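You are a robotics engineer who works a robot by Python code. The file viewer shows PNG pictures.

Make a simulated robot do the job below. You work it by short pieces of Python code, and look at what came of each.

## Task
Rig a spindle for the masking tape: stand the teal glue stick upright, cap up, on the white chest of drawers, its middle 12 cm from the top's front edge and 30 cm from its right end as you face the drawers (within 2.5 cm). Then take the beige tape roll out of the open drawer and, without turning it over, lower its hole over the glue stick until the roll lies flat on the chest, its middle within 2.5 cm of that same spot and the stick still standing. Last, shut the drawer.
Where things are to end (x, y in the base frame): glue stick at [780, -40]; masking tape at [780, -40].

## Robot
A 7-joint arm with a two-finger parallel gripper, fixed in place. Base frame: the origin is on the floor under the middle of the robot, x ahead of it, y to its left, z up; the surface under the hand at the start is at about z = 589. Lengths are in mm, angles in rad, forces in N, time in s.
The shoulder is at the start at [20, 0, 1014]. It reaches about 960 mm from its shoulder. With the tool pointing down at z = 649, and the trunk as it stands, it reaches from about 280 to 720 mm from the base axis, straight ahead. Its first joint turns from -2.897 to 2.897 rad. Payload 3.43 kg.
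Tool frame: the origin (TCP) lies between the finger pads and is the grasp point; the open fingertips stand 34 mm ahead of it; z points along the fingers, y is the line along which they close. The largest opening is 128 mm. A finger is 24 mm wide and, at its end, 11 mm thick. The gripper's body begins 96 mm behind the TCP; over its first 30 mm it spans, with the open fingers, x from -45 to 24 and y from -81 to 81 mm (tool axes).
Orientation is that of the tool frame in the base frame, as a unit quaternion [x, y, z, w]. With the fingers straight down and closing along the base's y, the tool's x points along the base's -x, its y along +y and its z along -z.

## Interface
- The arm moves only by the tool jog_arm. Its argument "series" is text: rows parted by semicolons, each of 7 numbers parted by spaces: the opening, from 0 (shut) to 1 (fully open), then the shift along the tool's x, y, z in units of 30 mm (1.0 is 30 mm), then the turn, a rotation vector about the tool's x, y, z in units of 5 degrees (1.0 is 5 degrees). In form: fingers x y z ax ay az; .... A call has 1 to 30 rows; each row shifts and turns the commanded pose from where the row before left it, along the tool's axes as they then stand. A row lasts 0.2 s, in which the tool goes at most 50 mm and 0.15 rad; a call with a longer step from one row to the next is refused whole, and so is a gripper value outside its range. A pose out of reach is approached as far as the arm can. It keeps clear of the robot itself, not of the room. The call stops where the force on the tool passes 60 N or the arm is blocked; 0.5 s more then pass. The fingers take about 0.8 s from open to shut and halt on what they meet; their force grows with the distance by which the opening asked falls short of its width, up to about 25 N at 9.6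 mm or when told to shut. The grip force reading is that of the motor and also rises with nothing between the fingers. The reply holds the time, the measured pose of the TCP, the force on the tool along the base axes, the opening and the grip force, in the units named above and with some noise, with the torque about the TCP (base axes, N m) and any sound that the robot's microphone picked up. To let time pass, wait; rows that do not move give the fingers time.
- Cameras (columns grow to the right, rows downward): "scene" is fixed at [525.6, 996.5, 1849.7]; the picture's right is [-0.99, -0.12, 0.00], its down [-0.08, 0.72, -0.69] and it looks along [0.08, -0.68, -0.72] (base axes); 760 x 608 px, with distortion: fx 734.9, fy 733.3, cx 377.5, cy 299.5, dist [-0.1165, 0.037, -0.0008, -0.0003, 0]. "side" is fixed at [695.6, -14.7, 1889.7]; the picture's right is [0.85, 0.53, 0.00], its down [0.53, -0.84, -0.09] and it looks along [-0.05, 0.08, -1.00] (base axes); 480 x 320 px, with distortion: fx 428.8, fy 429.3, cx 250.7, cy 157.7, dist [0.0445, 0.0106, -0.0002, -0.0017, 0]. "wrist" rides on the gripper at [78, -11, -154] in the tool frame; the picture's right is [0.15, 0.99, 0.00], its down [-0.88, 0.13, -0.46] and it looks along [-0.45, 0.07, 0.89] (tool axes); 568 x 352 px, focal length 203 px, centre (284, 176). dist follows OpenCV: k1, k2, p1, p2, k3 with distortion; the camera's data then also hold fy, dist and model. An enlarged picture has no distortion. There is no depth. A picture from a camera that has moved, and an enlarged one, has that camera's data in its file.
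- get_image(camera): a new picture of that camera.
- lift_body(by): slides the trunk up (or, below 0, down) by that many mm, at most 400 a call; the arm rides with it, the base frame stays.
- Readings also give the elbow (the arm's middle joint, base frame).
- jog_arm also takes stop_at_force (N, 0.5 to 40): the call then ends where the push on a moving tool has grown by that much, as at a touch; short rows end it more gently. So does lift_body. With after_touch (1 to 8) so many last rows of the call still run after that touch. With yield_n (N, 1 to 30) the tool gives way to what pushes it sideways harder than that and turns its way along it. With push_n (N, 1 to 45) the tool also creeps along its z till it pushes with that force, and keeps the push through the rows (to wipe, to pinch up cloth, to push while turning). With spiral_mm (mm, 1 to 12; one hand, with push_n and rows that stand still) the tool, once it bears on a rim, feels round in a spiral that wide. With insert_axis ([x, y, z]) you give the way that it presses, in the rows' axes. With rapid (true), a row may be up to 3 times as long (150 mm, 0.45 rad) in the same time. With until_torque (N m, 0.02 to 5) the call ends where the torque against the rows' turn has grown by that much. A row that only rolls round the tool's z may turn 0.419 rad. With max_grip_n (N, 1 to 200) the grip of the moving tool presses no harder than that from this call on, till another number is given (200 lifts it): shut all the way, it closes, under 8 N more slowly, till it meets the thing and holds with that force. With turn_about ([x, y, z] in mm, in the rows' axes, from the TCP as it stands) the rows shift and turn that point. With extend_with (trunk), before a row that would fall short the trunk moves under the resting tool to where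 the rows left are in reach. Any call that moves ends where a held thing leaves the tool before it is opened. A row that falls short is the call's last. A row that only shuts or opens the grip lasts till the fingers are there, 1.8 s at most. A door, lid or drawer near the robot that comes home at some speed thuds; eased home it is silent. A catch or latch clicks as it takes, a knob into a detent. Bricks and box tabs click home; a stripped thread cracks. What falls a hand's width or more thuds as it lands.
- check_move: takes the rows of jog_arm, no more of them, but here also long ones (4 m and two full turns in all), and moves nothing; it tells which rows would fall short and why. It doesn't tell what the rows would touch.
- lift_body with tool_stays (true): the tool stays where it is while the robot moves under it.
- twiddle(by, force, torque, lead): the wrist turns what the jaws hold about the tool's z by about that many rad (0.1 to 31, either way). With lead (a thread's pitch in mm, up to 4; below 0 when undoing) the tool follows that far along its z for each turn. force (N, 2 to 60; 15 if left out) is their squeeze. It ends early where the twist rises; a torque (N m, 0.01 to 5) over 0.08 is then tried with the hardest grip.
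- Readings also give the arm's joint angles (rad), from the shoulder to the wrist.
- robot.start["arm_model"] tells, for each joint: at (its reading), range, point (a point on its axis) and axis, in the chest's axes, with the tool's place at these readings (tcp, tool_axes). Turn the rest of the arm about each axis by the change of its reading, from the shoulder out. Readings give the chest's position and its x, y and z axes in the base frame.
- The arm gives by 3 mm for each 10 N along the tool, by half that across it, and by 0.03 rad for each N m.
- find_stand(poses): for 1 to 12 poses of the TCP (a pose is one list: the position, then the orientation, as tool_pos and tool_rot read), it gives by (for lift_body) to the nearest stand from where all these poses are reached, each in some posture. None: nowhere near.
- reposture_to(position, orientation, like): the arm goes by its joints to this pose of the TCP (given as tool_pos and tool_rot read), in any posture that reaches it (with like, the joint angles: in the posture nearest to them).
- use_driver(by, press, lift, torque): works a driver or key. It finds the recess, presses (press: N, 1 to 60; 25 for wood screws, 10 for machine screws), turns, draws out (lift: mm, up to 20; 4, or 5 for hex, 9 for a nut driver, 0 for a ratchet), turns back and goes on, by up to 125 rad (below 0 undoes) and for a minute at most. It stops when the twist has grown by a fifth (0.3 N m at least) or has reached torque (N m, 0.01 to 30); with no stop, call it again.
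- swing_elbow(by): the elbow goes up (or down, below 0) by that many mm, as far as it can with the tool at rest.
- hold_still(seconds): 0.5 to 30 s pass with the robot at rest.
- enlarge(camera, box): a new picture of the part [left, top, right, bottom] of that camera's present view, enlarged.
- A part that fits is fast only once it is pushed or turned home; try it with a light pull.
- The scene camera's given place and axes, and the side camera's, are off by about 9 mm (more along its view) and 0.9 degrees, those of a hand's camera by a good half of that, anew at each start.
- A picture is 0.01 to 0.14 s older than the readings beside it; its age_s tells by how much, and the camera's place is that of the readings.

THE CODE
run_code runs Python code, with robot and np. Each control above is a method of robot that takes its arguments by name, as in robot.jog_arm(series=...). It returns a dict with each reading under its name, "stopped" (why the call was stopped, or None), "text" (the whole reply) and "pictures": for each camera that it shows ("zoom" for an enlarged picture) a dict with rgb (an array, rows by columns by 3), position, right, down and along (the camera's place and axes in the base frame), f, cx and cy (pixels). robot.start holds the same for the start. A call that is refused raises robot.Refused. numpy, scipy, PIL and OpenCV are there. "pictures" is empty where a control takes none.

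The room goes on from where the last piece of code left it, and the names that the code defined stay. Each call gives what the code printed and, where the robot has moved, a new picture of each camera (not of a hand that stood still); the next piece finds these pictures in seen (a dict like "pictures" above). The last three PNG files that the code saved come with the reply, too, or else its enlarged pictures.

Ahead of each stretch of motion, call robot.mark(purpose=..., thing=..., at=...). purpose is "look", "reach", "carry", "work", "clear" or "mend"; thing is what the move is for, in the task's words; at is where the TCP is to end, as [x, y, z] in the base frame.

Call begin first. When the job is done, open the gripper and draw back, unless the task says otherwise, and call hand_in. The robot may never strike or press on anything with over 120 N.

Request:
begin()

```text
The code runs in /workdir/runs/start0.
time: 0.0
tool_pos: [506.1, 42.4, 1064.8]
tool_rot: [0.0, 1.0, 0.0, 0.0]
contact_force: [-0.2, 0.7, -0.1]
moment: [0.04, 0.03, 0.0]
gripper_width: 128.1
gripper_force: 0.0
joint angles: [-0.061, 0.29, 0.033, 1.477, -0.01, 1.374, 0.096]
elbow: [161.6, 11.8, 1349.0]
trunk travel left (down, up): [-78.0, 247.0]
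chest position: [0.2, -0.3, 1013.9]
chest axes: [[1.0, 0.0, 0.0], [0.0, 1.0, 0.0], [0.0, 0.0, 1.0]]
at 0 s; pictures: scene, wrist, side
```

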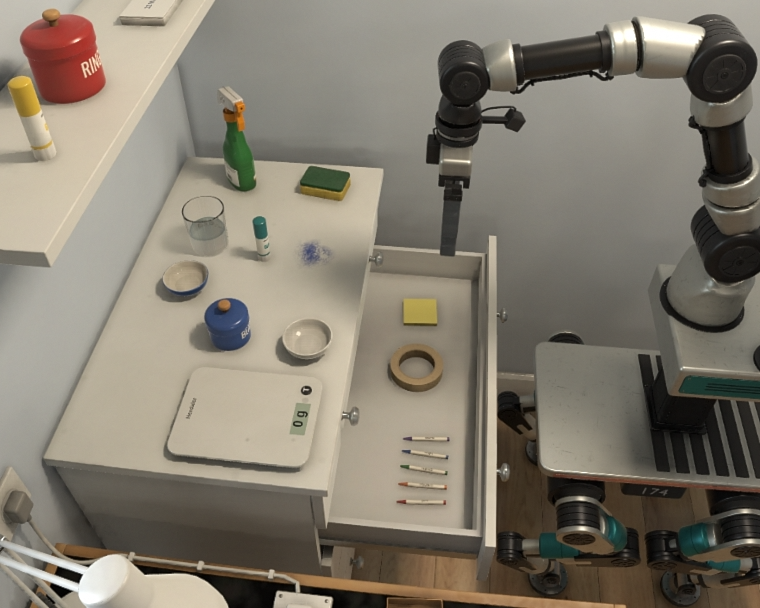

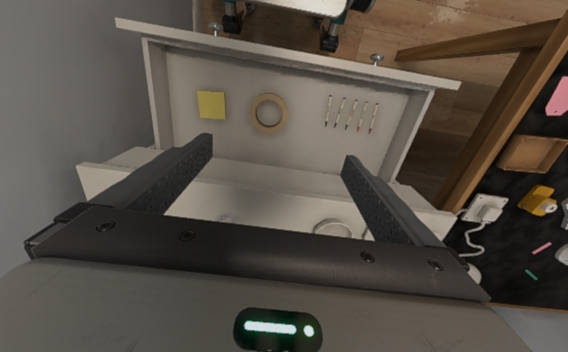

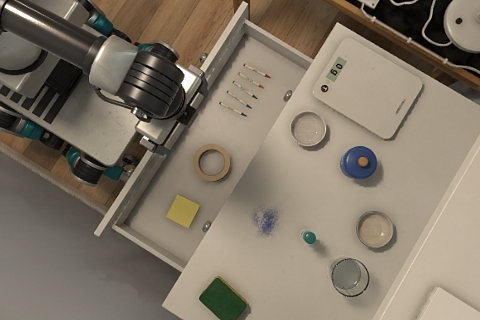

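```python
import cv2, json
from PIL import Image
S=robot.start
print(S.keys())
for k,v in S['pictures'].items():
    print(k,{a:(b if a!='rgb' else b.shape) for a,b in v.items()})
print(S['arm_model'])
z1=robot.enlarge(camera='scene',box=[200,180,340,292])
z2=robot.enlarge(camera='side',box=[250,190,370,270])
z3=robot.enlarge(camera='scene',box=[340,290,520,434])
for z in (z1,z2,z3):
    print({a:(b if a!='rgb' else b.shape) for a,b in z['pictures']['zoom'].items()})
```

```text
dict_keys(['stopped', 'text', 'time', 'tool_pos', 'tool_rot', 'contact_force', 'moment', 'gripper_width', 'gripper_force', 'joint angles', 'elbow', 'trunk travel left (down, up)', 'chest position', 'chest axes', 'pictures', 'arm_model'])
scene {'position': array([ 525.6,  996.5, 1849.7]), 'right': array([-0.9932, -0.1161,  0.    ]), 'down': array([-0.0842,  0.7201, -0.6887]), 'along': array([ 0.08 , -0.684, -0.725]), 'f': 734.9, 'cx': 377.5, 'cy': 299.5, 'fy': 733.3, 'dist': array([-0.1165,  0.037 , -0.0008, -0.0003,  0.    ]), 'model': 'radial', 'age_s': 0.07, 'rgb': (608, 760, 3)}
wrist {'position': array([ 426.7,   30. , 1217.5]), 'right': array([-0.1461,  0.9892, -0.001 ]), 'down': array([0.8812, 0.1306, 0.4543]), 'along': array([ 0.4496,  0.0655, -0.8909]), 'f': 202.6, 'cx': 284.0, 'cy': 176.0, 'age_s': 0.036, 'rgb': (352, 568, 3)}
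side {'position': array([ 695.6,  -14.7, 1889.7]), 'right': array([0.8481, 0.5298, 0.    ]), 'down': array([ 0.5276, -0.8445, -0.0925]), 'along': array([-0.049 ,  0.0784, -0.9957]), 'f': 428.8, 'cx': 250.7, 'cy': 157.7, 'fy': 429.3, 'dist': array([ 0.0445,  0.0106, -0.0002, -0.0017,  0.    ]), 'model': 'radial', 'age_s': 0.114, 'rgb': (320, 480, 3)}
{'at': [-0.06161, 0.29007, 0.03299, 1.47725, -0.00977, 1.37427, 0.09512], 'range': [[-2.86234, 2.86234], [-1.46608, 2.05949], [-2.56563, 2.56563], [0.03491, 2.56563], [-2.86234, 2.86234], [-2.00713, 2.00713], [-3.00197, 3.00197]], 'point': [[20.0, 0.0, -150.0], [20.0, 0.0, 0.0], [50.8, 1.9, 103.5], [157.1, 9.6, 334.7], [273.5, 20.4, 348.1], [505.8, 42.6, 301.7], [505.8, 42.5, 231.7]], 'axis': [[0.0, 0.0, -1.0], [-0.0616, 0.9981, 0.0], [0.2854, 0.0176, 0.9582], [-0.093, 0.9956, 0.0094], [0.9764, 0.0931, -0.1951], [-0.0949, 0.9955, -0.0001], [0.0001, -0.0001, -1.0]], 'slides': [False, False, False, False, False, False, False], 'tcp': [505.9, 42.5, 50.7], 'tool_axes': [[-1.0, 0.0001, -0.0001], [0.0001, 1.0, -0.0001], [0.0001, -0.0001, -1.0]]}
{'position': array([ 525.6,  996.5, 1849.7]), 'right': array([-0.9932, -0.1161,  0.    ]), 'down': array([-0.0842,  0.7201, -0.6887]), 'along': array([ 0.08 , -0.684, -0.725]), 'f': 3934.3, 'cx': 959.7, 'cy': 646.9, 'age_s': 0.07, 'rgb': (607, 760, 3)}
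{'position': array([ 695.6,  -14.7, 1889.7]), 'right': array([0.8481, 0.5298, 0.    ]), 'down': array([ 0.5276, -0.8445, -0.0925]), 'along': array([-0.049 ,  0.0784, -0.9957]), 'f': 1719.4, 'cx': 2.5, 'cy': -128.9, 'age_s': 0.114, 'rgb': (320, 480, 3)}
{'position': array([ 525.6,  996.5, 1849.7]), 'right': array([-0.9932, -0.1161,  0.    ]), 'down': array([-0.0842,  0.7201, -0.6887]), 'along': array([ 0.08 , -0.684, -0.725]), 'f': 3063.6, 'cx': 158.8, 'cy': 39.6, 'age_s': 0.07, 'rgb': (607, 760, 3)}
at 0 s; pictures: 002_zoom.png, 003_zoom.png, 004_zoom.png
```

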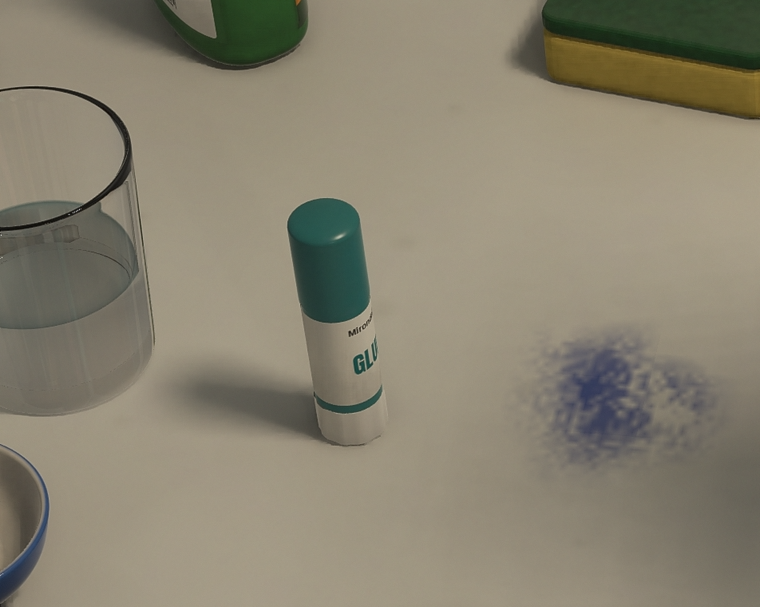

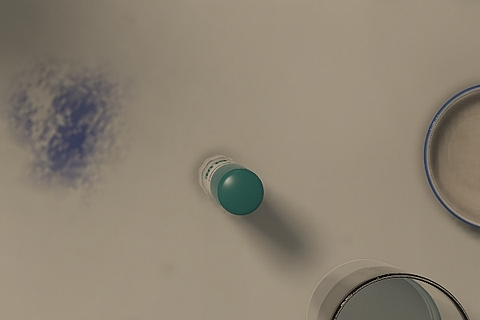

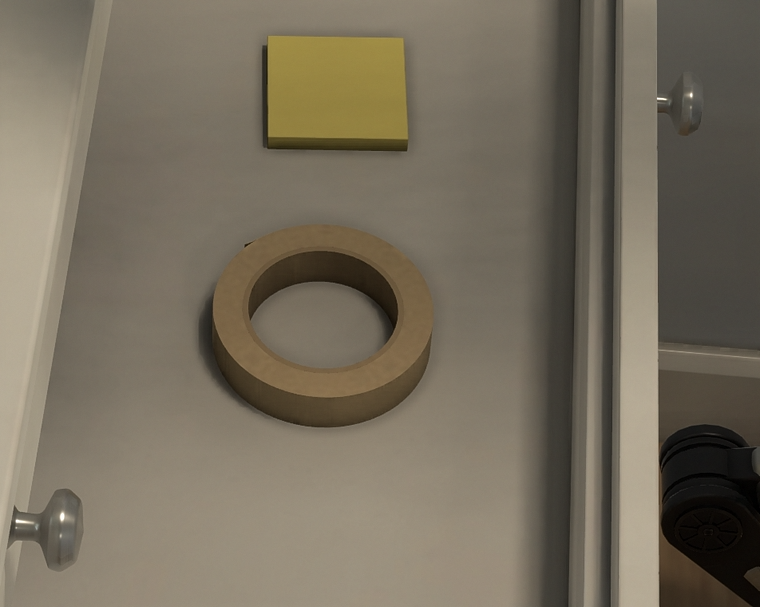

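```python
from scipy.spatial.transform import Rotation as Rot
from scipy.optimize import least_squares
def ray(c,u,v):
    if 'dist' in c:
        K=np.array([[c['f'],0,c['cx']],[0,c['fy'],c['cy']],[0,0,1]])
        p=cv2.undistortPoints(np.array([[[u,v]]],float),K,np.array(c['dist']))[0,0]
    else:
        p=np.array([(u-c['cx'])/c['f'],(v-c['cy'])/c['f']])
    d=p[0]*c['right']+p[1]*c['down']+c['along']
    return np.array(c['position']),d/np.linalg.norm(d)
def onz(c,u,v,z):
    o,d=ray(c,u,v); return o+d*(z-o[2])/d[2]
def tri(*obs):
    A=np.zeros((3,3));b=np.zeros(3);rs=[]
    for c,u,v in obs:
        o,d=ray(c,u,v);M=np.eye(3)-np.outer(d,d);A+=M;b+=M@o;rs.append((o,M))
    p=np.linalg.solve(A,b)
    return p.round(1),[round(float(np.linalg.norm(M@(p-o))),1) for o,M in rs]
def proj(c,P):
    P=np.atleast_2d(np.array(P,float))-c['position']
    q=np.stack([P@c['right'],P@c['down'],P@c['along']],1)
    if 'dist' in c:
        K=np.array([[c['f'],0,c['cx']],[0,c['fy'],c['cy']],[0,0,1]])
        return cv2.projectPoints(q,np.zeros(3),np.zeros(3),K,np.array(c['dist']))[0][:,0]
    return np.stack([q[:,0]/q[:,2]*c['f']+c['cx'],q[:,1]/q[:,2]*c['f']+c['cy']],1)
def Z(cam,box): return robot.enlarge(camera=cam,box=box)['pictures']['zoom']
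sc0,sd0,wr0=S['pictures']['scene'],S['pictures']['side'],S['pictures']['wrist']
g1,g2,t1=[z['pictures']['zoom'] for z in (z1,z2,z3)]
print('glue top',tri((g1,324,219),(g2,241,192)))
print('tape',tri((t1,323,309),(sd0,211,162),(wr0,269,111)))
print('tape',tri((t1,323,309),(sd0,211,162)))
print('corner FR',tri((sc0,383,169),(sd0,162,305),(wr0,77,164)))
print('corner FL',tri((sc0,328,490),(sd0,337,23),(wr0,453,213)))
print('corner FR',tri((sc0,383,169),(sd0,162,305)))
print('corner FL',tri((sc0,328,490),(sd0,337,23)))
a=Z('scene',[300,150,560,358]);b=Z('scene',[290,380,550,588]);c=Z('side',[80,160,320,320]);d=Z('side',[150,0,390,160])
Image.fromarray(a['rgb']).save('a.png');Image.fromarray(b['rgb']).save('b.png')
Image.fromarray(np.vstack([cv2.resize(d['rgb'],None,fx=2,fy=2,interpolation=cv2.INTER_CUBIC),cv2.resize(c['rgb'],None,fx=2,fy=2,interpolation=cv2.INTER_CUBIC)])).save('c.png')
```

```text
glue top (array([857.3, -18.3, 962.5]), [8.7, 8.7])
tape (array([542.1,   6.1, 606.7]), [14.2, 7.2, 11.8])
tape (array([548. ,  13.4, 620.5]), [8.1, 8.1])
corner FR (array([ 654.9, -341.3,  856. ]), [15.1, 7.2, 13.3])
corner FL (array([655.7, 460.3, 846.7]), [9.1, 10.3, 7.4])
corner FR (array([ 660.4, -328.2,  871.1]), [7.8, 7.8])
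corner FL (array([655.8, 463.3, 861. ]), [6.8, 6.8])
at 0 s; pictures: a.png, b.png, c.png
```

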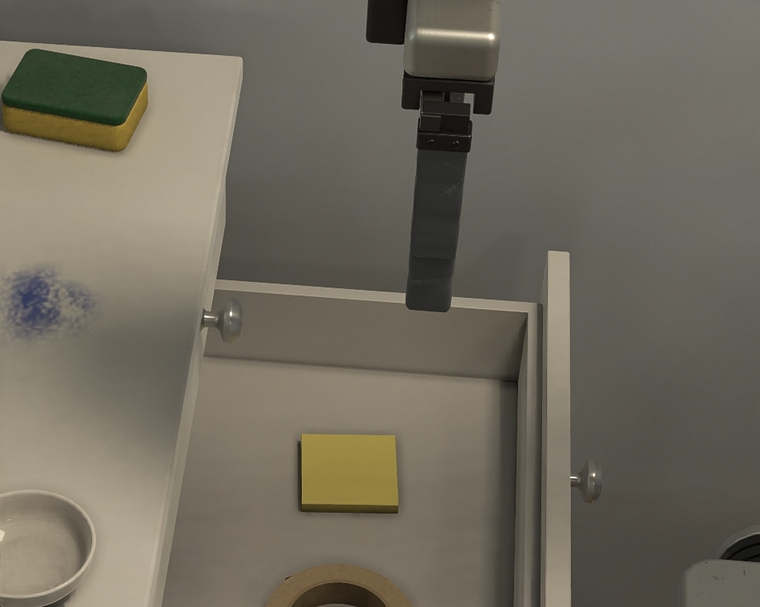

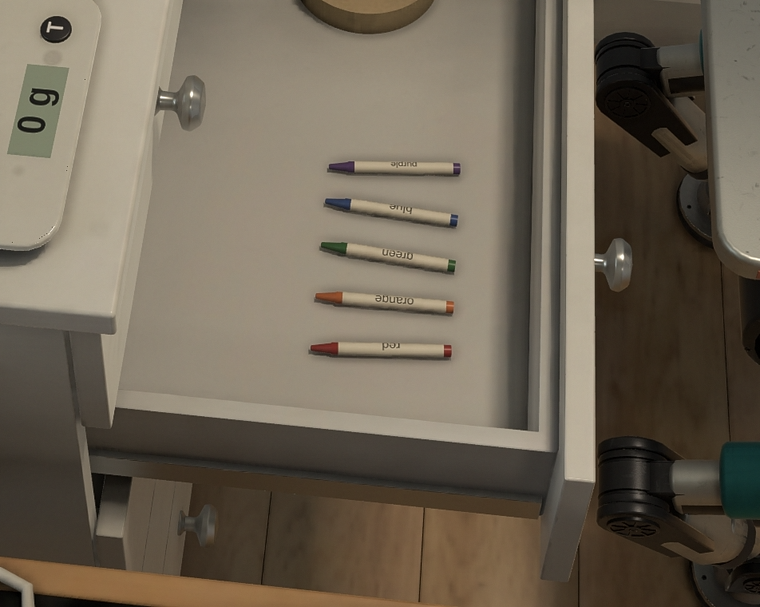

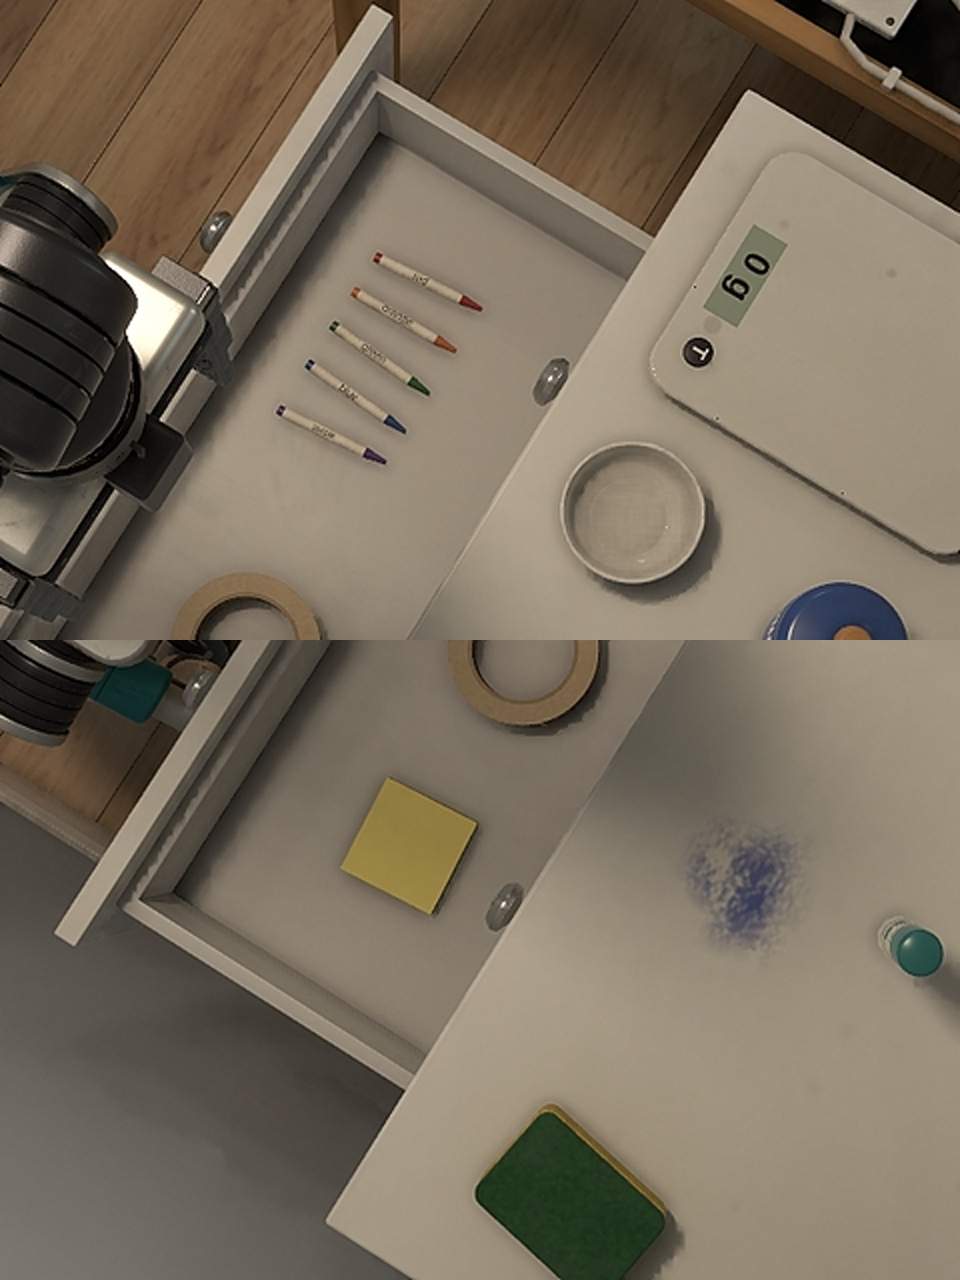

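```python
w1=Z('wrist',[70,0,330,180]);w2=Z('wrist',[250,40,510,220]);w3=Z('wrist',[180,70,310,150])
def sv(c,n,s=2): Image.fromarray(cv2.resize(c['rgb'],None,fx=s,fy=s,interpolation=cv2.INTER_CUBIC)).save(n)
sv(w1,'a.png');sv(w2,'b.png');sv(w3,'c.png')
for w in (w1,w2,w3): print(w['rgb'].shape,w['f'],w['cx'],w['cy'],w['position'])
```

```text
(352, 568, 3) 396.2 448.3 344.2 [ 426.7   30.  1217.5]
(352, 568, 3) 396.2 96.3 266.0 [ 426.7   30.  1217.5]
(352, 568, 3) 885.2 454.4 464.4 [ 426.7   30.  1217.5]
at 0 s; pictures: a.png, b.png, c.png
```

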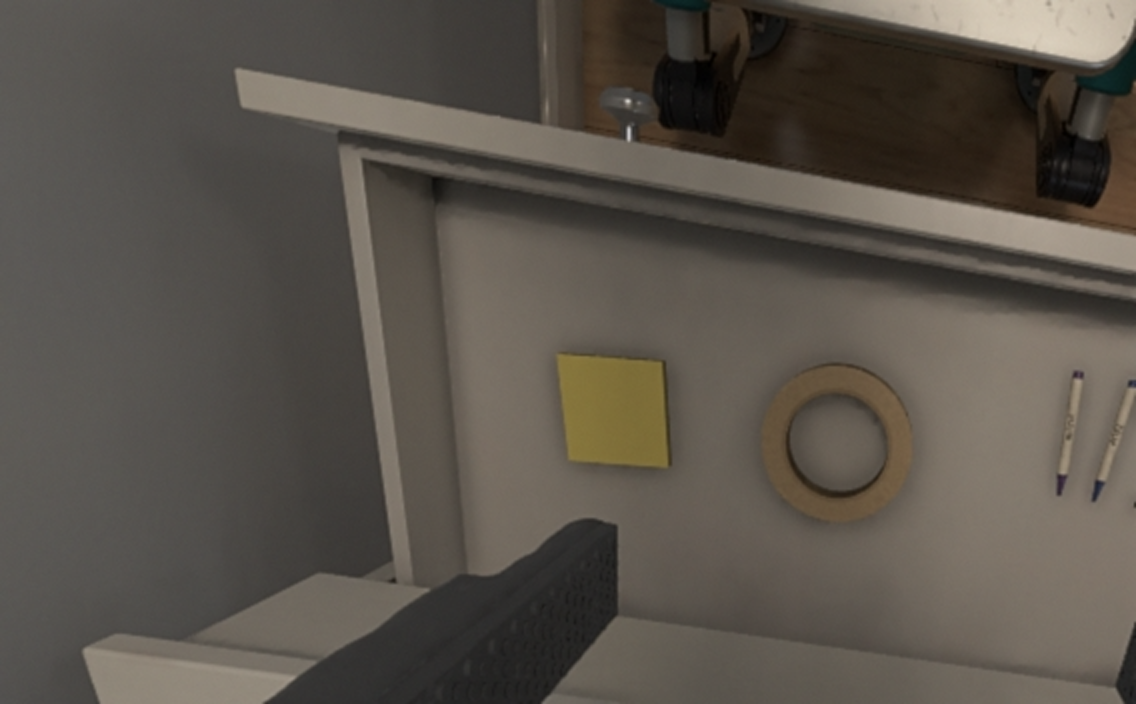

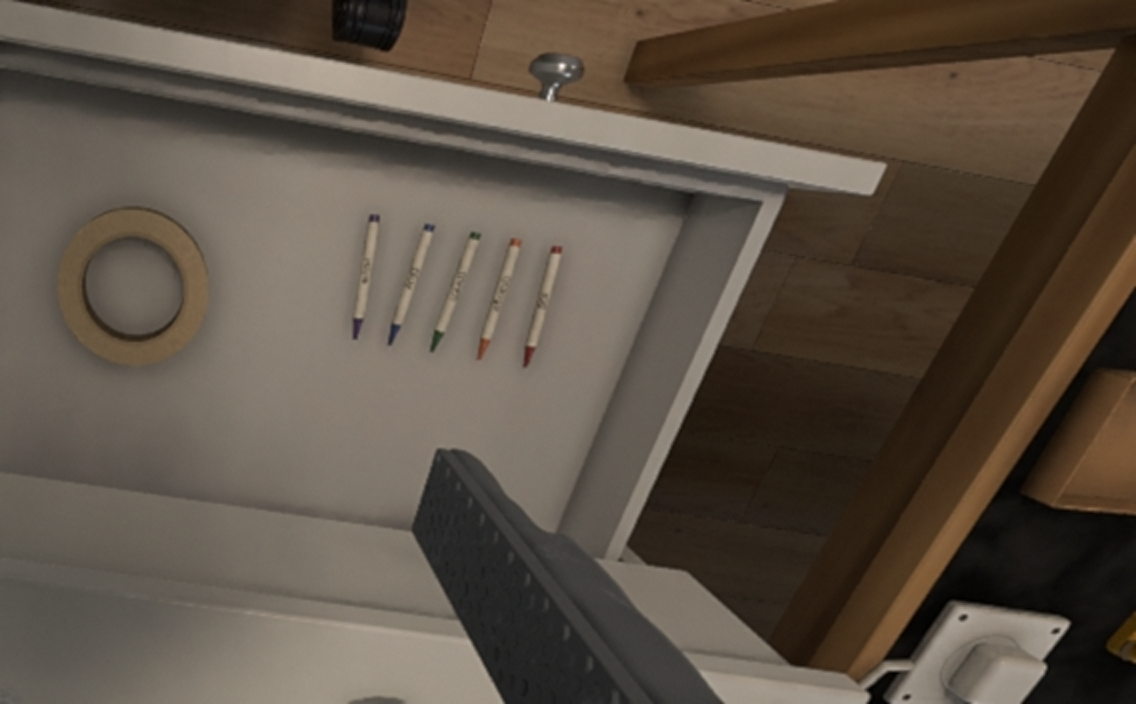

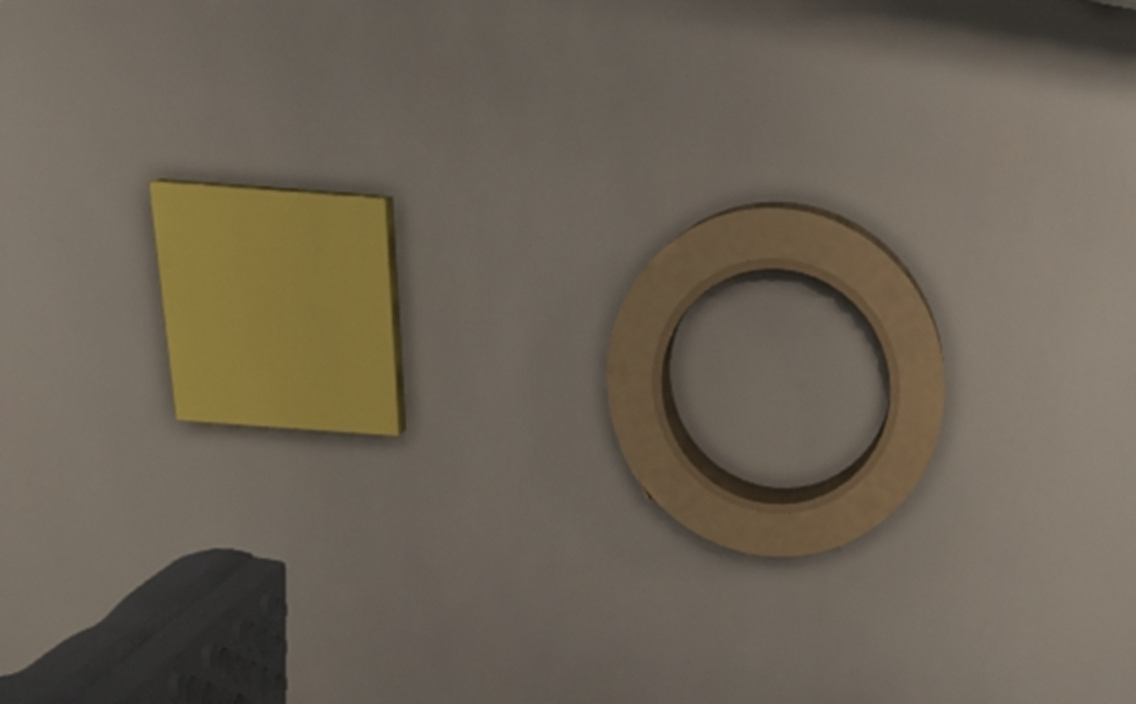

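```python
def h(u,v,o=0): return ((u+.5)/2-.5,(v-o+.5)/2-.5)
OBS={
'FR':[('sc',a,(242,57)),('sd',c,h(327,1221,640)),('wr',w1,h(85,651))],
'FL':[('sc',b,(115,317)),('sd',d,h(749,90)),('wr',w2,h(869,694))],
'DRo':[('sc',a,(569,252)),('sd',c,h(55,934,640)),('wr',w1,h(236,69))],
'DRi':[('sc',a,(549,251)),('sd',c,h(75,946,640)),('wr',w1,h(241,107))],
'DLo':[('sc',b,(593,483)),('sd',d,h(374,5)),('wr',w2,h(886,164))],
'DLi':[('sc',b,(564,481)),('sd',d,h(392,17)),('wr',w2,h(872,194))],
'N1':[('sc',t1,(268,36)),('sd',c,h(432,913,640)),('wr',w3,h(177,419))],
'N2':[('sc',t1,(404,38)),('sd',c,h(341,868,640)),('wr',w3,h(150,182))],
'N3':[('sc',t1,(408,139)),('sd',c,h(388,778,640)),('wr',w3,h(385,198))],
'N4':[('sc',t1,(268,137)),('sd',c,h(477,821,640)),('wr',w3,h(398,435))],
'Pt':[('sc',b,(328,168)),('sd',d,h(386,462)),('wr',w2,h(355,339))],
'Rt':[('sc',b,(310,349)),('sd',d,h(482,309)),('wr',w2,h(526,367))],
'Pe':[('sc',b,(461,169)),('sd',d,h(277,409)),('wr',w2,h(375,215))],
'Re':[('sc',b,(452,351)),('sd',d,h(375,256)),('wr',w2,h(557,247))],
'K1':[('sc',a,(592,481)),('sd',c,h(197,686,640)),('wr',w1,h(628,105))],
'K2':[('sc',b,(619,265)),('sd',d,h(216,232)),('wr',w2,h(557,67))],
'U1':[('sc',a,(230,320)),('sd',c,h(505,906,640))],
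'U2':[('sc',b,(192,102)),('sd',d,h(551,381))],
'G':[('sc',g1,(324,219)),('sd',g2,(241,192))],
'T':[('sc',t1,(323,309)),('sd',sd0,(211.5,162)),('wr',w3,h(777,386))],
}
tp=np.array(S['tool_pos'])
KNOWN=[('sc',a,(428,310),tp+[0,74,-34]),('wr',w2,h(438,449),tp+[-11,64,-34]),('wr',w1,h(617,525),tp+[-11,-64,-34])]
for n,cam,uv,P in KNOWN: print(n,uv,proj(cam,P))
def corr(cam,x):
    M=np.stack([cam['right'],cam['down'],cam['along']],1)
    M2=M@Rot.from_rotvec(x[3:6]).as_matrix()
    o=dict(cam);o['position']=cam['position']+M@x[:3];o['right'],o['down'],o['along']=M2.T
    return o
F0={'sc':734.9,'sd':428.8,'wr':202.6}
def BA(extra=None):
    names=list(OBS)
    x0=np.concatenate([np.zeros(18)]+[tri(*[(cm,*uv) for _,cm,uv in OBS[n]])[0] for n in names])
    def un(x): return {'sc':x[:6],'sd':x[6:12],'wr':x[12:18]},{n:x[18+3*i:21+3*i] for i,n in enumerate(names)}
    def res(x):
        C,P=un(x);r=[]
        for n in names:
            for k,cm,uv in OBS[n]:
                r+=list((proj(corr(cm,C[k]),P[n])[0]-uv)/max(0.8,0.35*cm['f']/F0[k]))
        for k,cm,uv,Q in KNOWN:
            dist=np.linalg.norm(Q-cm['position'])
            r+=list((proj(corr(cm,C[k]),Q)[0]-uv)/(1.5*cm['f']/dist))
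        for k,s in (('sc',1),('sd',1),('wr',.55)):
            r+=list(C[k][:3]/(s*np.array([5,5,9])))+list(C[k][3:]/(s*0.01))
        r+=[(P['FR'][0]-660)/3,(P['FL'][0]-660)/3,(P['FR'][1]+340)/3,P['FR'][2]-P['FL'][2],P['DRo'][2]-P['DLo'][2],P['DRi'][2]-P['DLi'][2]]
        r+=[(P[n][2]-593)/3 for n in ('Pt','Rt','Pe','Re')]
        if extra: r+=extra(P)
        return np.array(r)
    s=least_squares(res,x0,loss='soft_l1',x_scale='jac')
    C,P=un(s.x)
    print('cost',s.cost,len(s.fun),np.abs(s.fun).max())
    for k in C: print(k,C[k][:3].round(1),np.degrees(C[k][3:]).round(2))
    for n in P: print(n,P[n].round(1))
    return C,P
C,P=BA()
```

```text
sc (428, 310) [[441.55255723 315.51299578]]
wr (218.75, 224.25) [[225.24102109 237.44308751]]
wr (308.25, 262.25) [[323.8395191  280.21469202]]
cost 15.30741880914325 148 2.3146331272453335
sc [ 1.2  0.2 17.6] [-0.01  0.32  0.4 ]
sd [0.4 1.1 0.4] [-0.36  0.17  0.35]
wr [4.9 6.4 3.3] [-0.2   0.15 -0.41]
FR [ 657.  -339.4  858.7]
FL [657.9 458.7 858.6]
DRo [ 388.7 -326.2  696.2]
DRi [ 405.  -326.5  696. ]
DLo [390.6 446.1 696.4]
DLi [407.  446.5 696.1]
N1 [ 592.5 -194.1  598.2]
N2 [ 517.3 -201.   597.8]
N3 [ 511.  -126.3  597.1]
N4 [ 586.  -119.1  598.2]
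Pt [562.3 184.4 591.2]
Rt [562.6 324.6 592.1]
Pe [469.8 175.8 592.1]
Re [470.3 316.3 592.4]
K1 [ 363.5 -141.   626.8]
K2 [364.7 261.  626.4]
U1 [ 644.8 -141.5  768.6]
U2 [644.9 260.5 769.4]
G [855.5 -25.5 956.3]
T [547.8   7.8 612.7]
at 0 s; pictures: none, as the robot has not moved
```

```python
SC=lambda c_:corr(c_,C['sc']);SD=lambda c_:corr(c_,C['sd']);WR=lambda c_:corr(c_,C['wr'])
print('glue base',onz(SC(g1),352,422,859),onz(SD(g2),219,176,859))
print('glue dia',np.linalg.norm(onz(SC(g1),288,226,953)-onz(SC(g1),360,219,953)),np.linalg.norm(onz(SD(g2),217,192,954)-onz(SD(g2),264,192,954)))
for z in (859,875,900,915,920,956): print(z,proj(SC(g1),[855.5-4,-25.5+12,z]))
for uv in [(213,309),(433,309),(323,224),(323,397),(248,309),(398,309)]: print('tape',onz(SC(t1),*uv,613).round(1))
print('glass rim',tri((SC(sc0),204,209),(SD(sd0),350,278)))
print('bowl',tri((SC(sc0),307,335),(SD(sd0),308,128)))
print('jar knob',tri((SC(sc0),224,304),(SD(sd0),363,161)))
def Rt(deg,yaw=0): return Rot.from_euler('z',yaw,degrees=True)*Rot.from_euler('y',-deg,degrees=True)*Rot.from_quat([0,1,0,0])
print(Rt(45).as_matrix().round(2))
def rows_from(p0,R0,poses):
    rows=[];p=np.array(p0,float);R=R0
    for q,Q,o in poses:
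        dlt=R.inv().apply(np.array(q,float)-p)/30;rv=np.degrees((R.inv()*Q).as_rotvec())/5
        rows.append(' '.join('%.4f'%v for v in [o/128,*dlt,*rv]));p=np.array(q,float);R=Q
    return '; '.join(rows)
cmd={'p':np.array(S['tool_pos']),'R':Rot.from_quat(S['tool_rot']),'o':128}
plan=[([795,-25,964],Rt(45),60),([855,-25,904],Rt(45),60),([855,-25,925],Rt(45),25),([780,-40,904],Rt(45),25),([715,-40,970],Rt(45),60),
([540,8,930],Rt(20),128),([539,8,628],Rt(20),128),([539,8,960],Rt(20),113),([771,-40,1020],Rt(20),113),([771,-40,898],Rt(20),113),([735,-40,1000],Rt(20),128),
([350,60,800],Rt(30),0),([345,60,685],Rt(35),0),([640,60,685],Rt(35),0)]
r=robot.check_move(series=rows_from(cmd['p'],cmd['R'],plan));print(r['text'])
```

```text
glue base [857.19317276 -26.92798989 859.        ] [856.16954297 -25.37356134 859.        ]
glue dia 24.723402037631654 25.266882648710858
859 [[359.39695449 448.65355508]]
875 [[354.40553989 416.1592342 ]]
900 [[346.4392424  364.29829944]]
915 [[341.55869463 332.52572632]]
920 [[339.91465111 321.8229332 ]]
956 [[327.81609426 243.06081468]]
tape [603.7  14.  613. ]
tape [492.5   2.1 613. ]
tape [552.1 -48.2 613. ]
tape [544.2  63.5 613. ]
tape [586.   12.1 613. ]
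tape [510.2   4.  613. ]
glass rim (array([970.8, -53.2, 950.8]), [0.7, 0.7])
bowl (array([731.8, 189.2, 893.4]), [0.7, 0.7])
jar knob (array([871.2, 179.4, 944. ]), [0.6, 0.6])
[[-0.71  0.    0.71]
 [ 0.    1.    0.  ]
 [-0.71  0.   -0.71]]
would fall short: row 12, 13, 14 (row 12: joint 4 at its end (1 is at the shoulder); short by 64.0 mm and 0.035 rad; another posture of the arm reaches the last pose; with extend_with the robot looks for a place from which the rows are in reach)
at 0 s; pictures: scene, wrist, side
```

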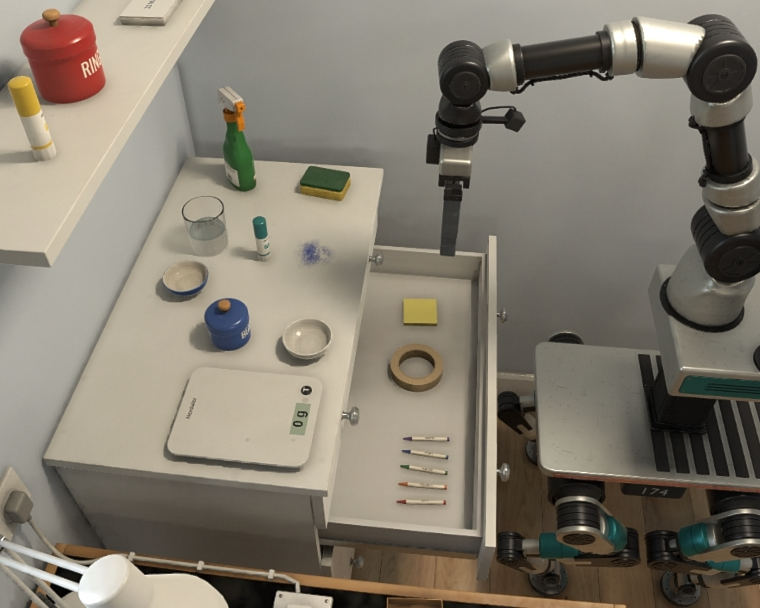

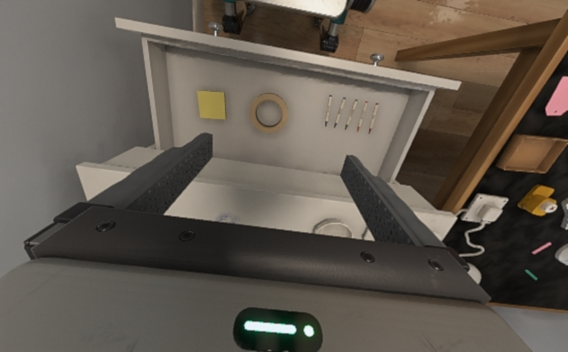

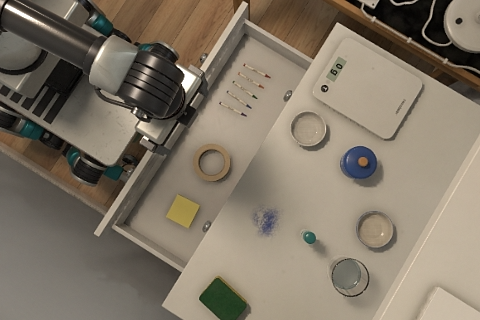

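```python
from scipy.spatial.transform import Slerp
def path(wps,speed=170,blend=50,n=None,ease=True):
    """wps: (pos,rot,opening); rounded corners, eased ends"""
    W=[(np.array(cmd['p'],float),cmd['R'],cmd['o'])]+[(np.array(p,float),R,o) for p,R,o in wps]
    L=[max(np.linalg.norm(W[i+1][0]-W[i][0]),340*(W[i][1].inv()*W[i+1][1]).magnitude(),1e-3) for i in range(len(W)-1)]
    s=np.concatenate([[0],np.cumsum(L)]);T=s[-1]
    X=np.array([np.concatenate([p,(W[0][1].inv()*R).as_rotvec(),[o]]) for p,R,o in W])
    lin=lambda t:np.array([np.interp(t,s,X[:,k]) for k in range(7)])
    def at(t):
        for i in range(1,len(W)-1):
            bl=min(blend,L[i-1]/2,L[i]/2)
            if abs(t-s[i])<bl:
                u=(t-s[i]+bl)/(2*bl);return (1-u)**2*lin(s[i]-bl)+2*u*(1-u)*X[i]+u*u*lin(s[i]+bl)
        return lin(t)
    if n is None: n=max(3,int(np.ceil(T/(speed*.2)))+(2 if ease else 0))
    w=np.ones(n)
    if ease: w=np.minimum(1,np.minimum(np.arange(1,n+1),np.arange(n,0,-1))/3)
    ts=np.cumsum(w)/w.sum()*T
    return [(x[:3],W[0][1]*Rot.from_rotvec(x[3:6]),x[6]) for x in map(at,ts)]
def show(r):
    R=Rot.from_quat(r['tool_rot']);z=R.apply([0,0,1])
    print('t',r['time'],'stop',r['stopped'],'pos',r['tool_pos'],'tilt %.1f'%np.degrees(np.arctan2(z[0],-z[2])),'y-axis',R.apply([0,1,0]).round(3),'F',r['contact_force'],'M',r['moment'],'w',r['gripper_width'],'gf',r['gripper_force'],'q',r['joint angles'],'chest',r['chest position'])
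def run(poses,**kw):
    global last
    r=robot.jog_arm(series=rows_from(cmd['p'],cmd['R'],poses),**kw);last=r
    if r['stopped']: cmd.update(p=np.array(r['tool_pos']),R=Rot.from_quat(r['tool_rot']),o=poses[-1][2]);print(r['text'])
    else: cmd.update(p=np.array(poses[-1][0],float),R=poses[-1][1],o=poses[-1][2])
    show(r);return r
def chk(poses): print(len(poses),robot.check_move(series=rows_from(cmd['p'],cmd['R'],poses))['text'])
RG=Rt(42);zg=RG.apply([0,0,1]);G=np.array([854,-26,905.])
pre=G-80*zg
ps=path([(pre-70*zg,Rt(36),75),(pre,RG,66)],blend=70)
chk(ps)
robot.mark(purpose='reach',thing='teal glue stick',at=G.tolist())
r=run(ps);print(cmd['p'])
```

```text
12 every row is in reach
t 3.0 stop None pos [801.9, -24.2, 962.1] tilt 41.8 y-axis [ 0.001  1.    -0.002] F [-0.2, 0.1, 0.2] M [0.03, 0.0, -0.01] w 67.0 gf 0.1 q [0.058, 0.768, 0.03, 1.185, 0.019, 0.457, -0.059] chest [0.3, -0.3, 1013.9]
[800.46955149 -26.         964.45158604]
at 3 s; pictures: scene, wrist, side
```

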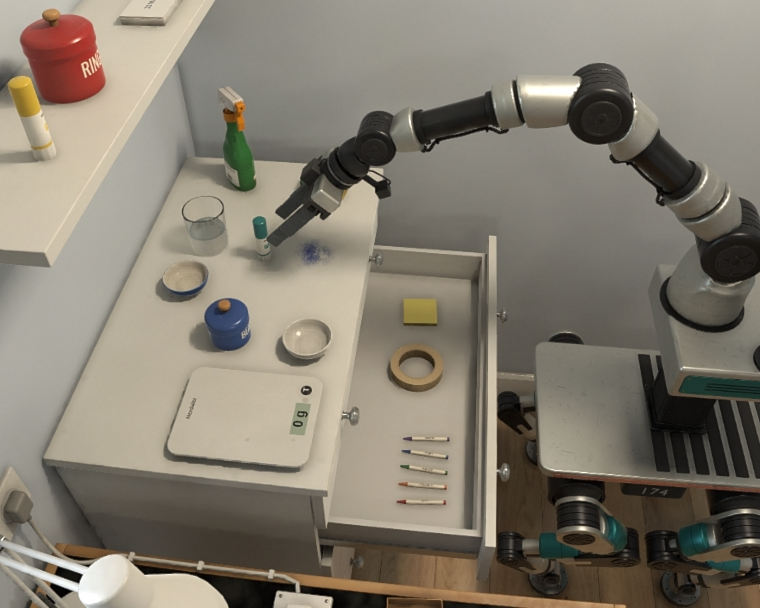

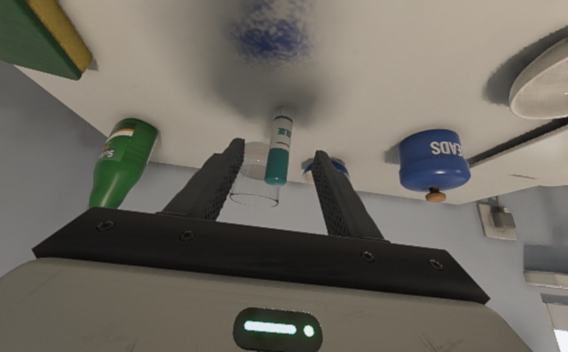

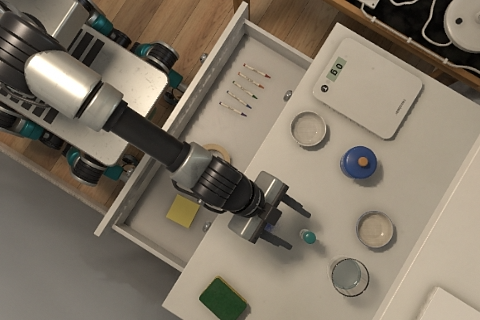

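```python
rr=robot.enlarge(camera='wrist',box=[200,90,360,200]);w4=rr['pictures']['zoom'];print(rr['text'])
s4=Z('scene',[230,170,360,274]);d4=Z('side',[240,190,345,260])
tp=np.array(last['tool_pos']);TR=Rot.from_quat(last['tool_rot'])
def draw(cam,cc,pts,name,s=1):
    im=cv2.resize(cam['rgb'],None,fx=s,fy=s,interpolation=cv2.INTER_CUBIC).copy()
    for u,v in proj(cc,pts): cv2.circle(im,(int(round((u+.5)*s-.5)),int(round((v+.5)*s-.5))),3,(255,0,0),-1)
    Image.fromarray(im).save(name)
pts=[tp+TR.apply([x,y,34]) for x in(-12,12) for y in(-33.5,33.5)]+[[856,-26,956],[856,-26,859]]
draw(w4,WR(w4),pts,'a.png',2);draw(s4,SC(s4),pts,'b.png');draw(d4,SD(d4),pts,'c.png',2)
```

```text
3.20 times; it has an f, cx and cy of its own
at 3 s; pictures: a.png, b.png, c.png
```

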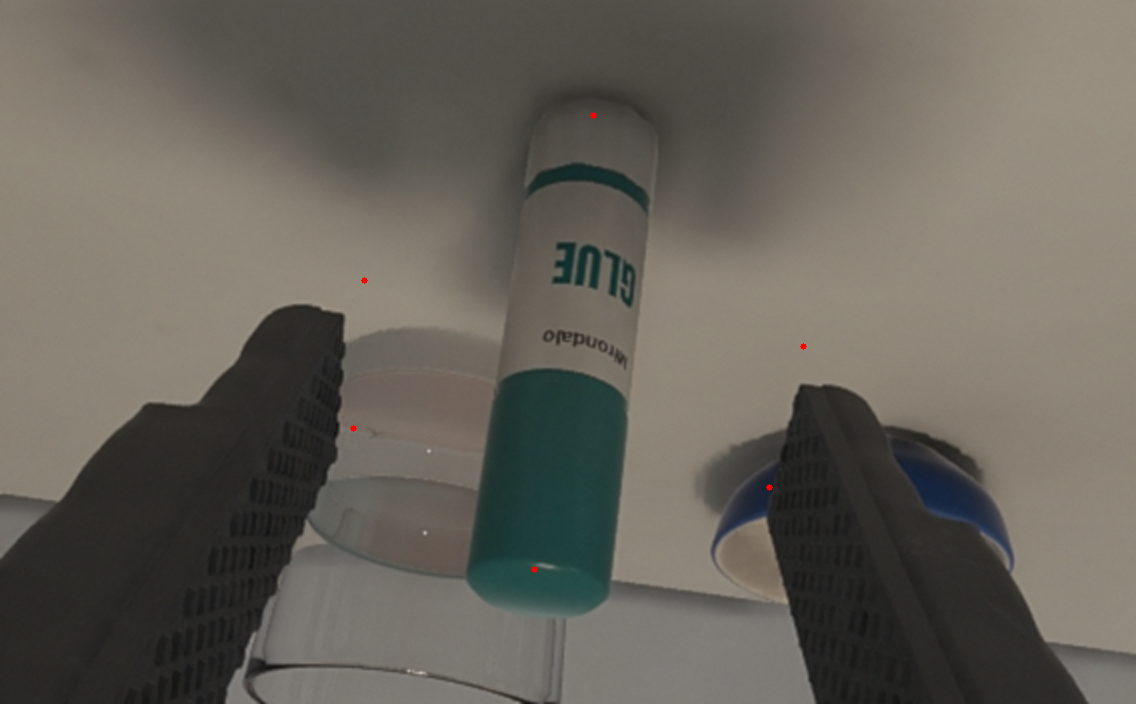

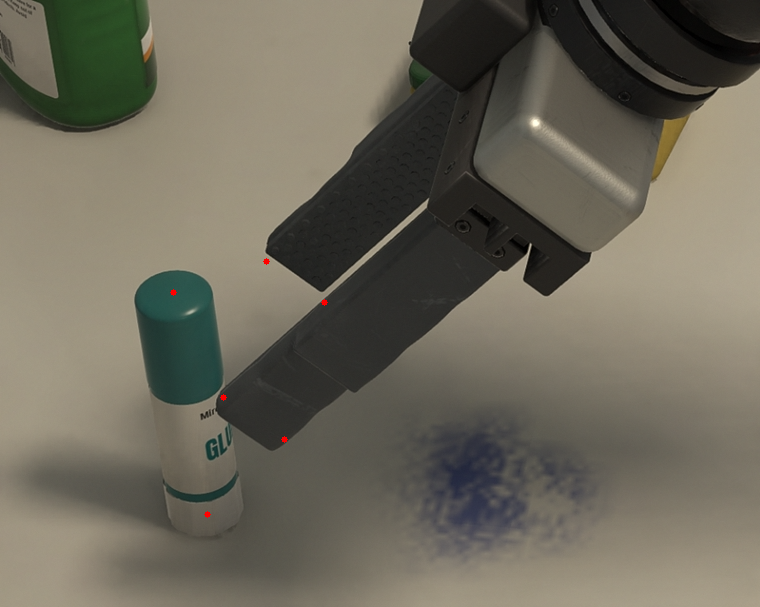

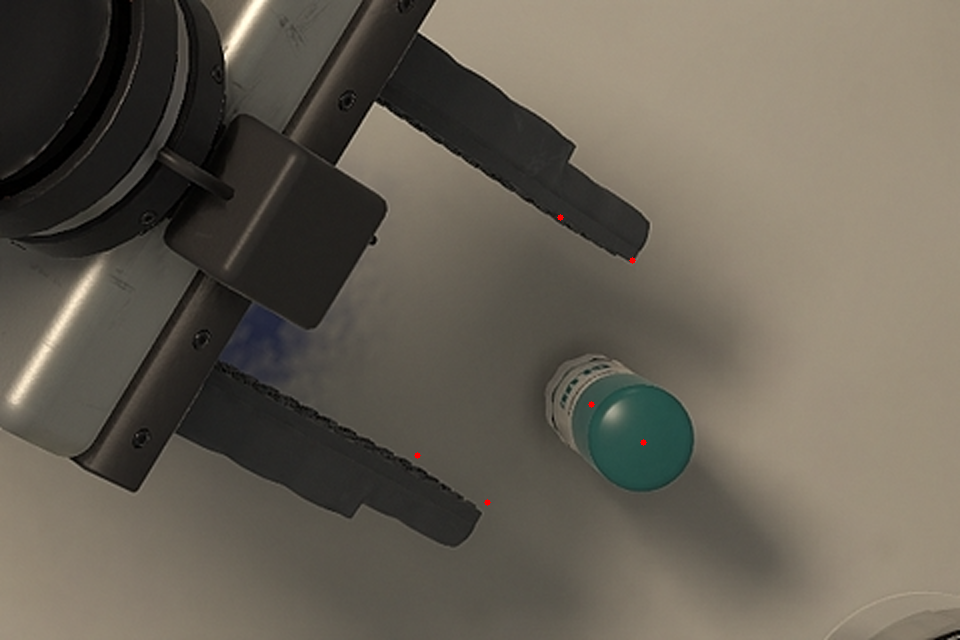

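```python
G=np.array([852.5,-26,906.5])
robot.mark(purpose='reach',thing='teal glue stick',at=G.tolist())
ps=path([(G,RG,48)],speed=90)+[(G,RG,36),(G,RG,0)]
r=run(ps,max_grip_n=18);print(r['text'])
s5=Z('scene',[220,170,350,274])
```

```text
t 6.3 stop None pos [852.2, -26.3, 906.3] tilt 41.9 y-axis [-0.003  1.     0.003] F [-0.8, 0.1, 0.0] M [0.01, 0.01, -0.01] w 24.0 gf 15.1 q [0.052, 1.005, 0.03, 0.908, 0.017, 0.496, -0.061] chest [0.2, -0.3, 1013.9]
time: 6.3
tool_pos: [852.2, -26.3, 906.3]
tool_rot: [-0.001, 0.934, 0.002, 0.358]
contact_force: [-0.8, 0.1, 0.0]
mean force: [-0.02, 0.01, -0.2]
moment: [0.01, 0.01, -0.01]
gripper_width: 24.0
gripper_force: 15.1
joint angles: [0.052, 1.005, 0.03, 0.908, 0.017, 0.496, -0.061]
elbow: [344.3, -14.9, 1174.9]
joints allow a turn about the tool's z of: [3.491, -3.491]
trunk travel left (down, up): [-78.0, 247.0]
chest position: [0.2, -0.3, 1013.9]
chest axes: [[1.0, 0.0, 0.0], [0.0, 1.0, 0.0], [0.0, 0.0, 1.0]]
at 6 s; pictures: scene, wrist, side, 021_zoom.png
```

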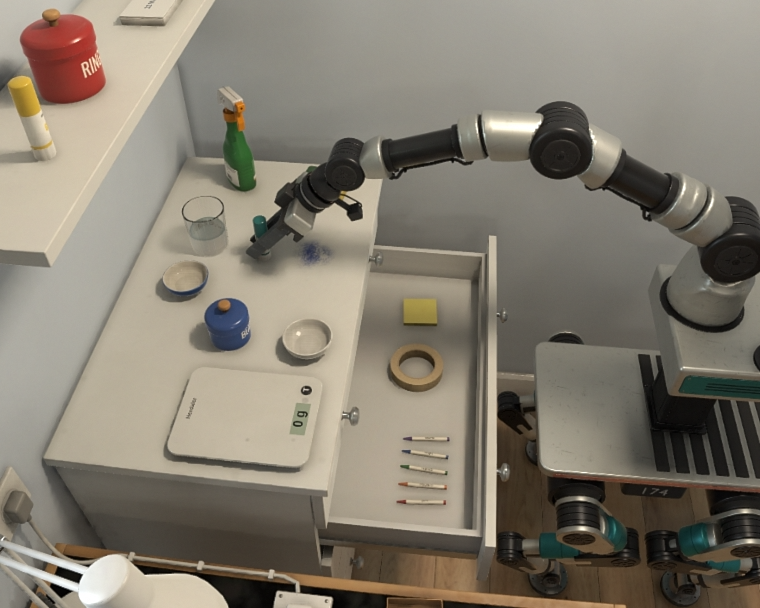

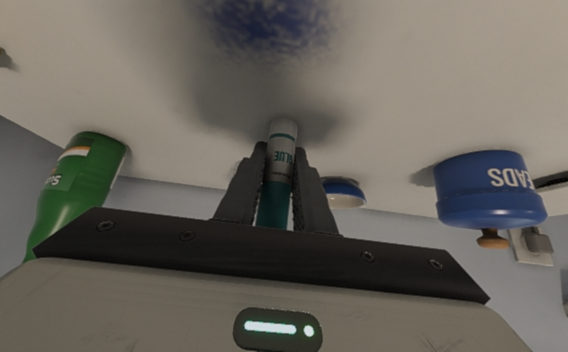

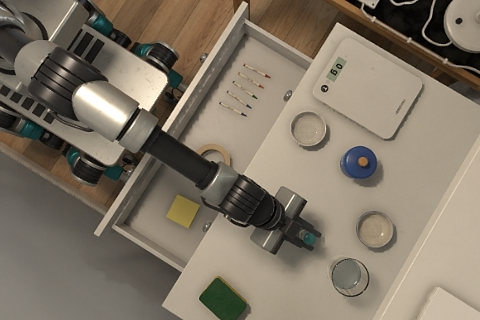

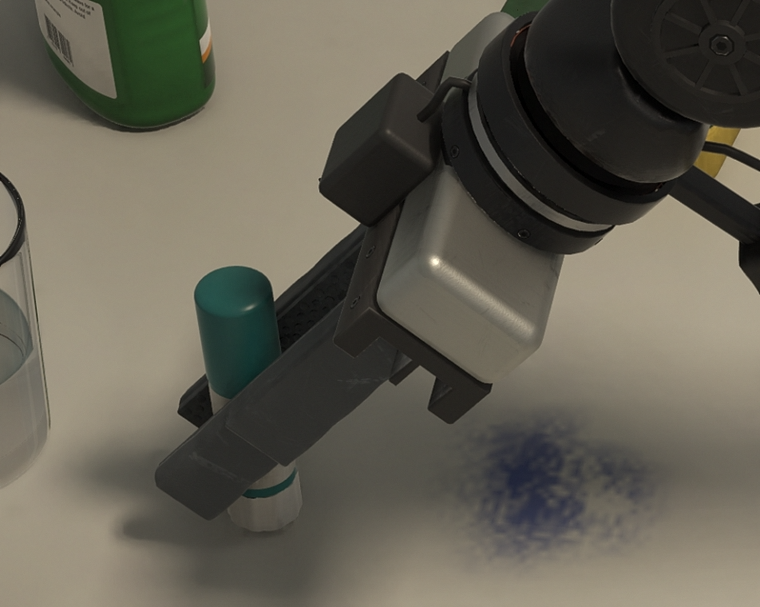

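```python
D=np.array([776,-40,906.3])
robot.mark(purpose='carry',thing='teal glue stick',at=D.tolist())
r=run(path([(G+[0,0,24],RG,0),(D+[0,0,24],RG,0),(D+[0,0,5],RG,0)],speed=80,blend=18))
r=run(path([(D+[0,0,-1.5],RG,0)],n=5,ease=False),stop_at_force=2)
s5=Z('scene',[260,175,390,279]);w5=Z('wrist',[200,90,360,200])
```

```text
t 8.7 stop None pos [775.2, -40.5, 910.8] tilt 41.9 y-axis [-0.003  1.     0.003] F [0.2, -0.3, -0.7] M [0.01, 0.0, 0.02] w 24.0 gf 14.6 q [0.113, 0.756, 0.07, 1.372, 0.031, 0.284, -0.108] chest [0.2, -0.3, 1013.9]
time: 10.5
tool_pos: [775.1, -40.5, 906.7]
tool_rot: [-0.001, 0.934, 0.002, 0.358]
contact_force: [0.0, -0.5, 0.9]
moment: [-0.03, 0.03, -0.01]
gripper_width: 24.0
gripper_force: 15.0
joint angles: [0.113, 0.761, 0.07, 1.377, 0.031, 0.274, -0.11]
elbow: [291.1, -27.4, 1250.0]
joints allow a turn about the tool's z of: [3.84, -3.665]
trunk travel left (down, up): [-78.0, 247.0]
chest position: [0.2, -0.3, 1013.8]
chest axes: [[1.0, 0.0, 0.0], [0.0, 1.0, 0.0], [0.0, 0.0, 1.0]]
stopped in row 5: the force on the tool changed by as much as was asked; the commanded pose now lies on the row's line, as far along as the tool got
t 10.5 stop stopped in row 5: the force on the tool changed by as much as was asked; the commanded pose now lies on the row's line, as far along as the tool got pos [775.1, -40.5, 906.7] tilt 41.9 y-axis [-0.003  1.     0.003] F [0.0, -0.5, 0.9] M [-0.03, 0.03, -0.01] w 24.0 gf 15.0 q [0.113, 0.761, 0.07, 1.377, 0.031, 0.274, -0.11] chest [0.2, -0.3, 1013.8]
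at 10 s; pictures: scene, wrist, side, 025_zoom.png, 026_zoom.png
```

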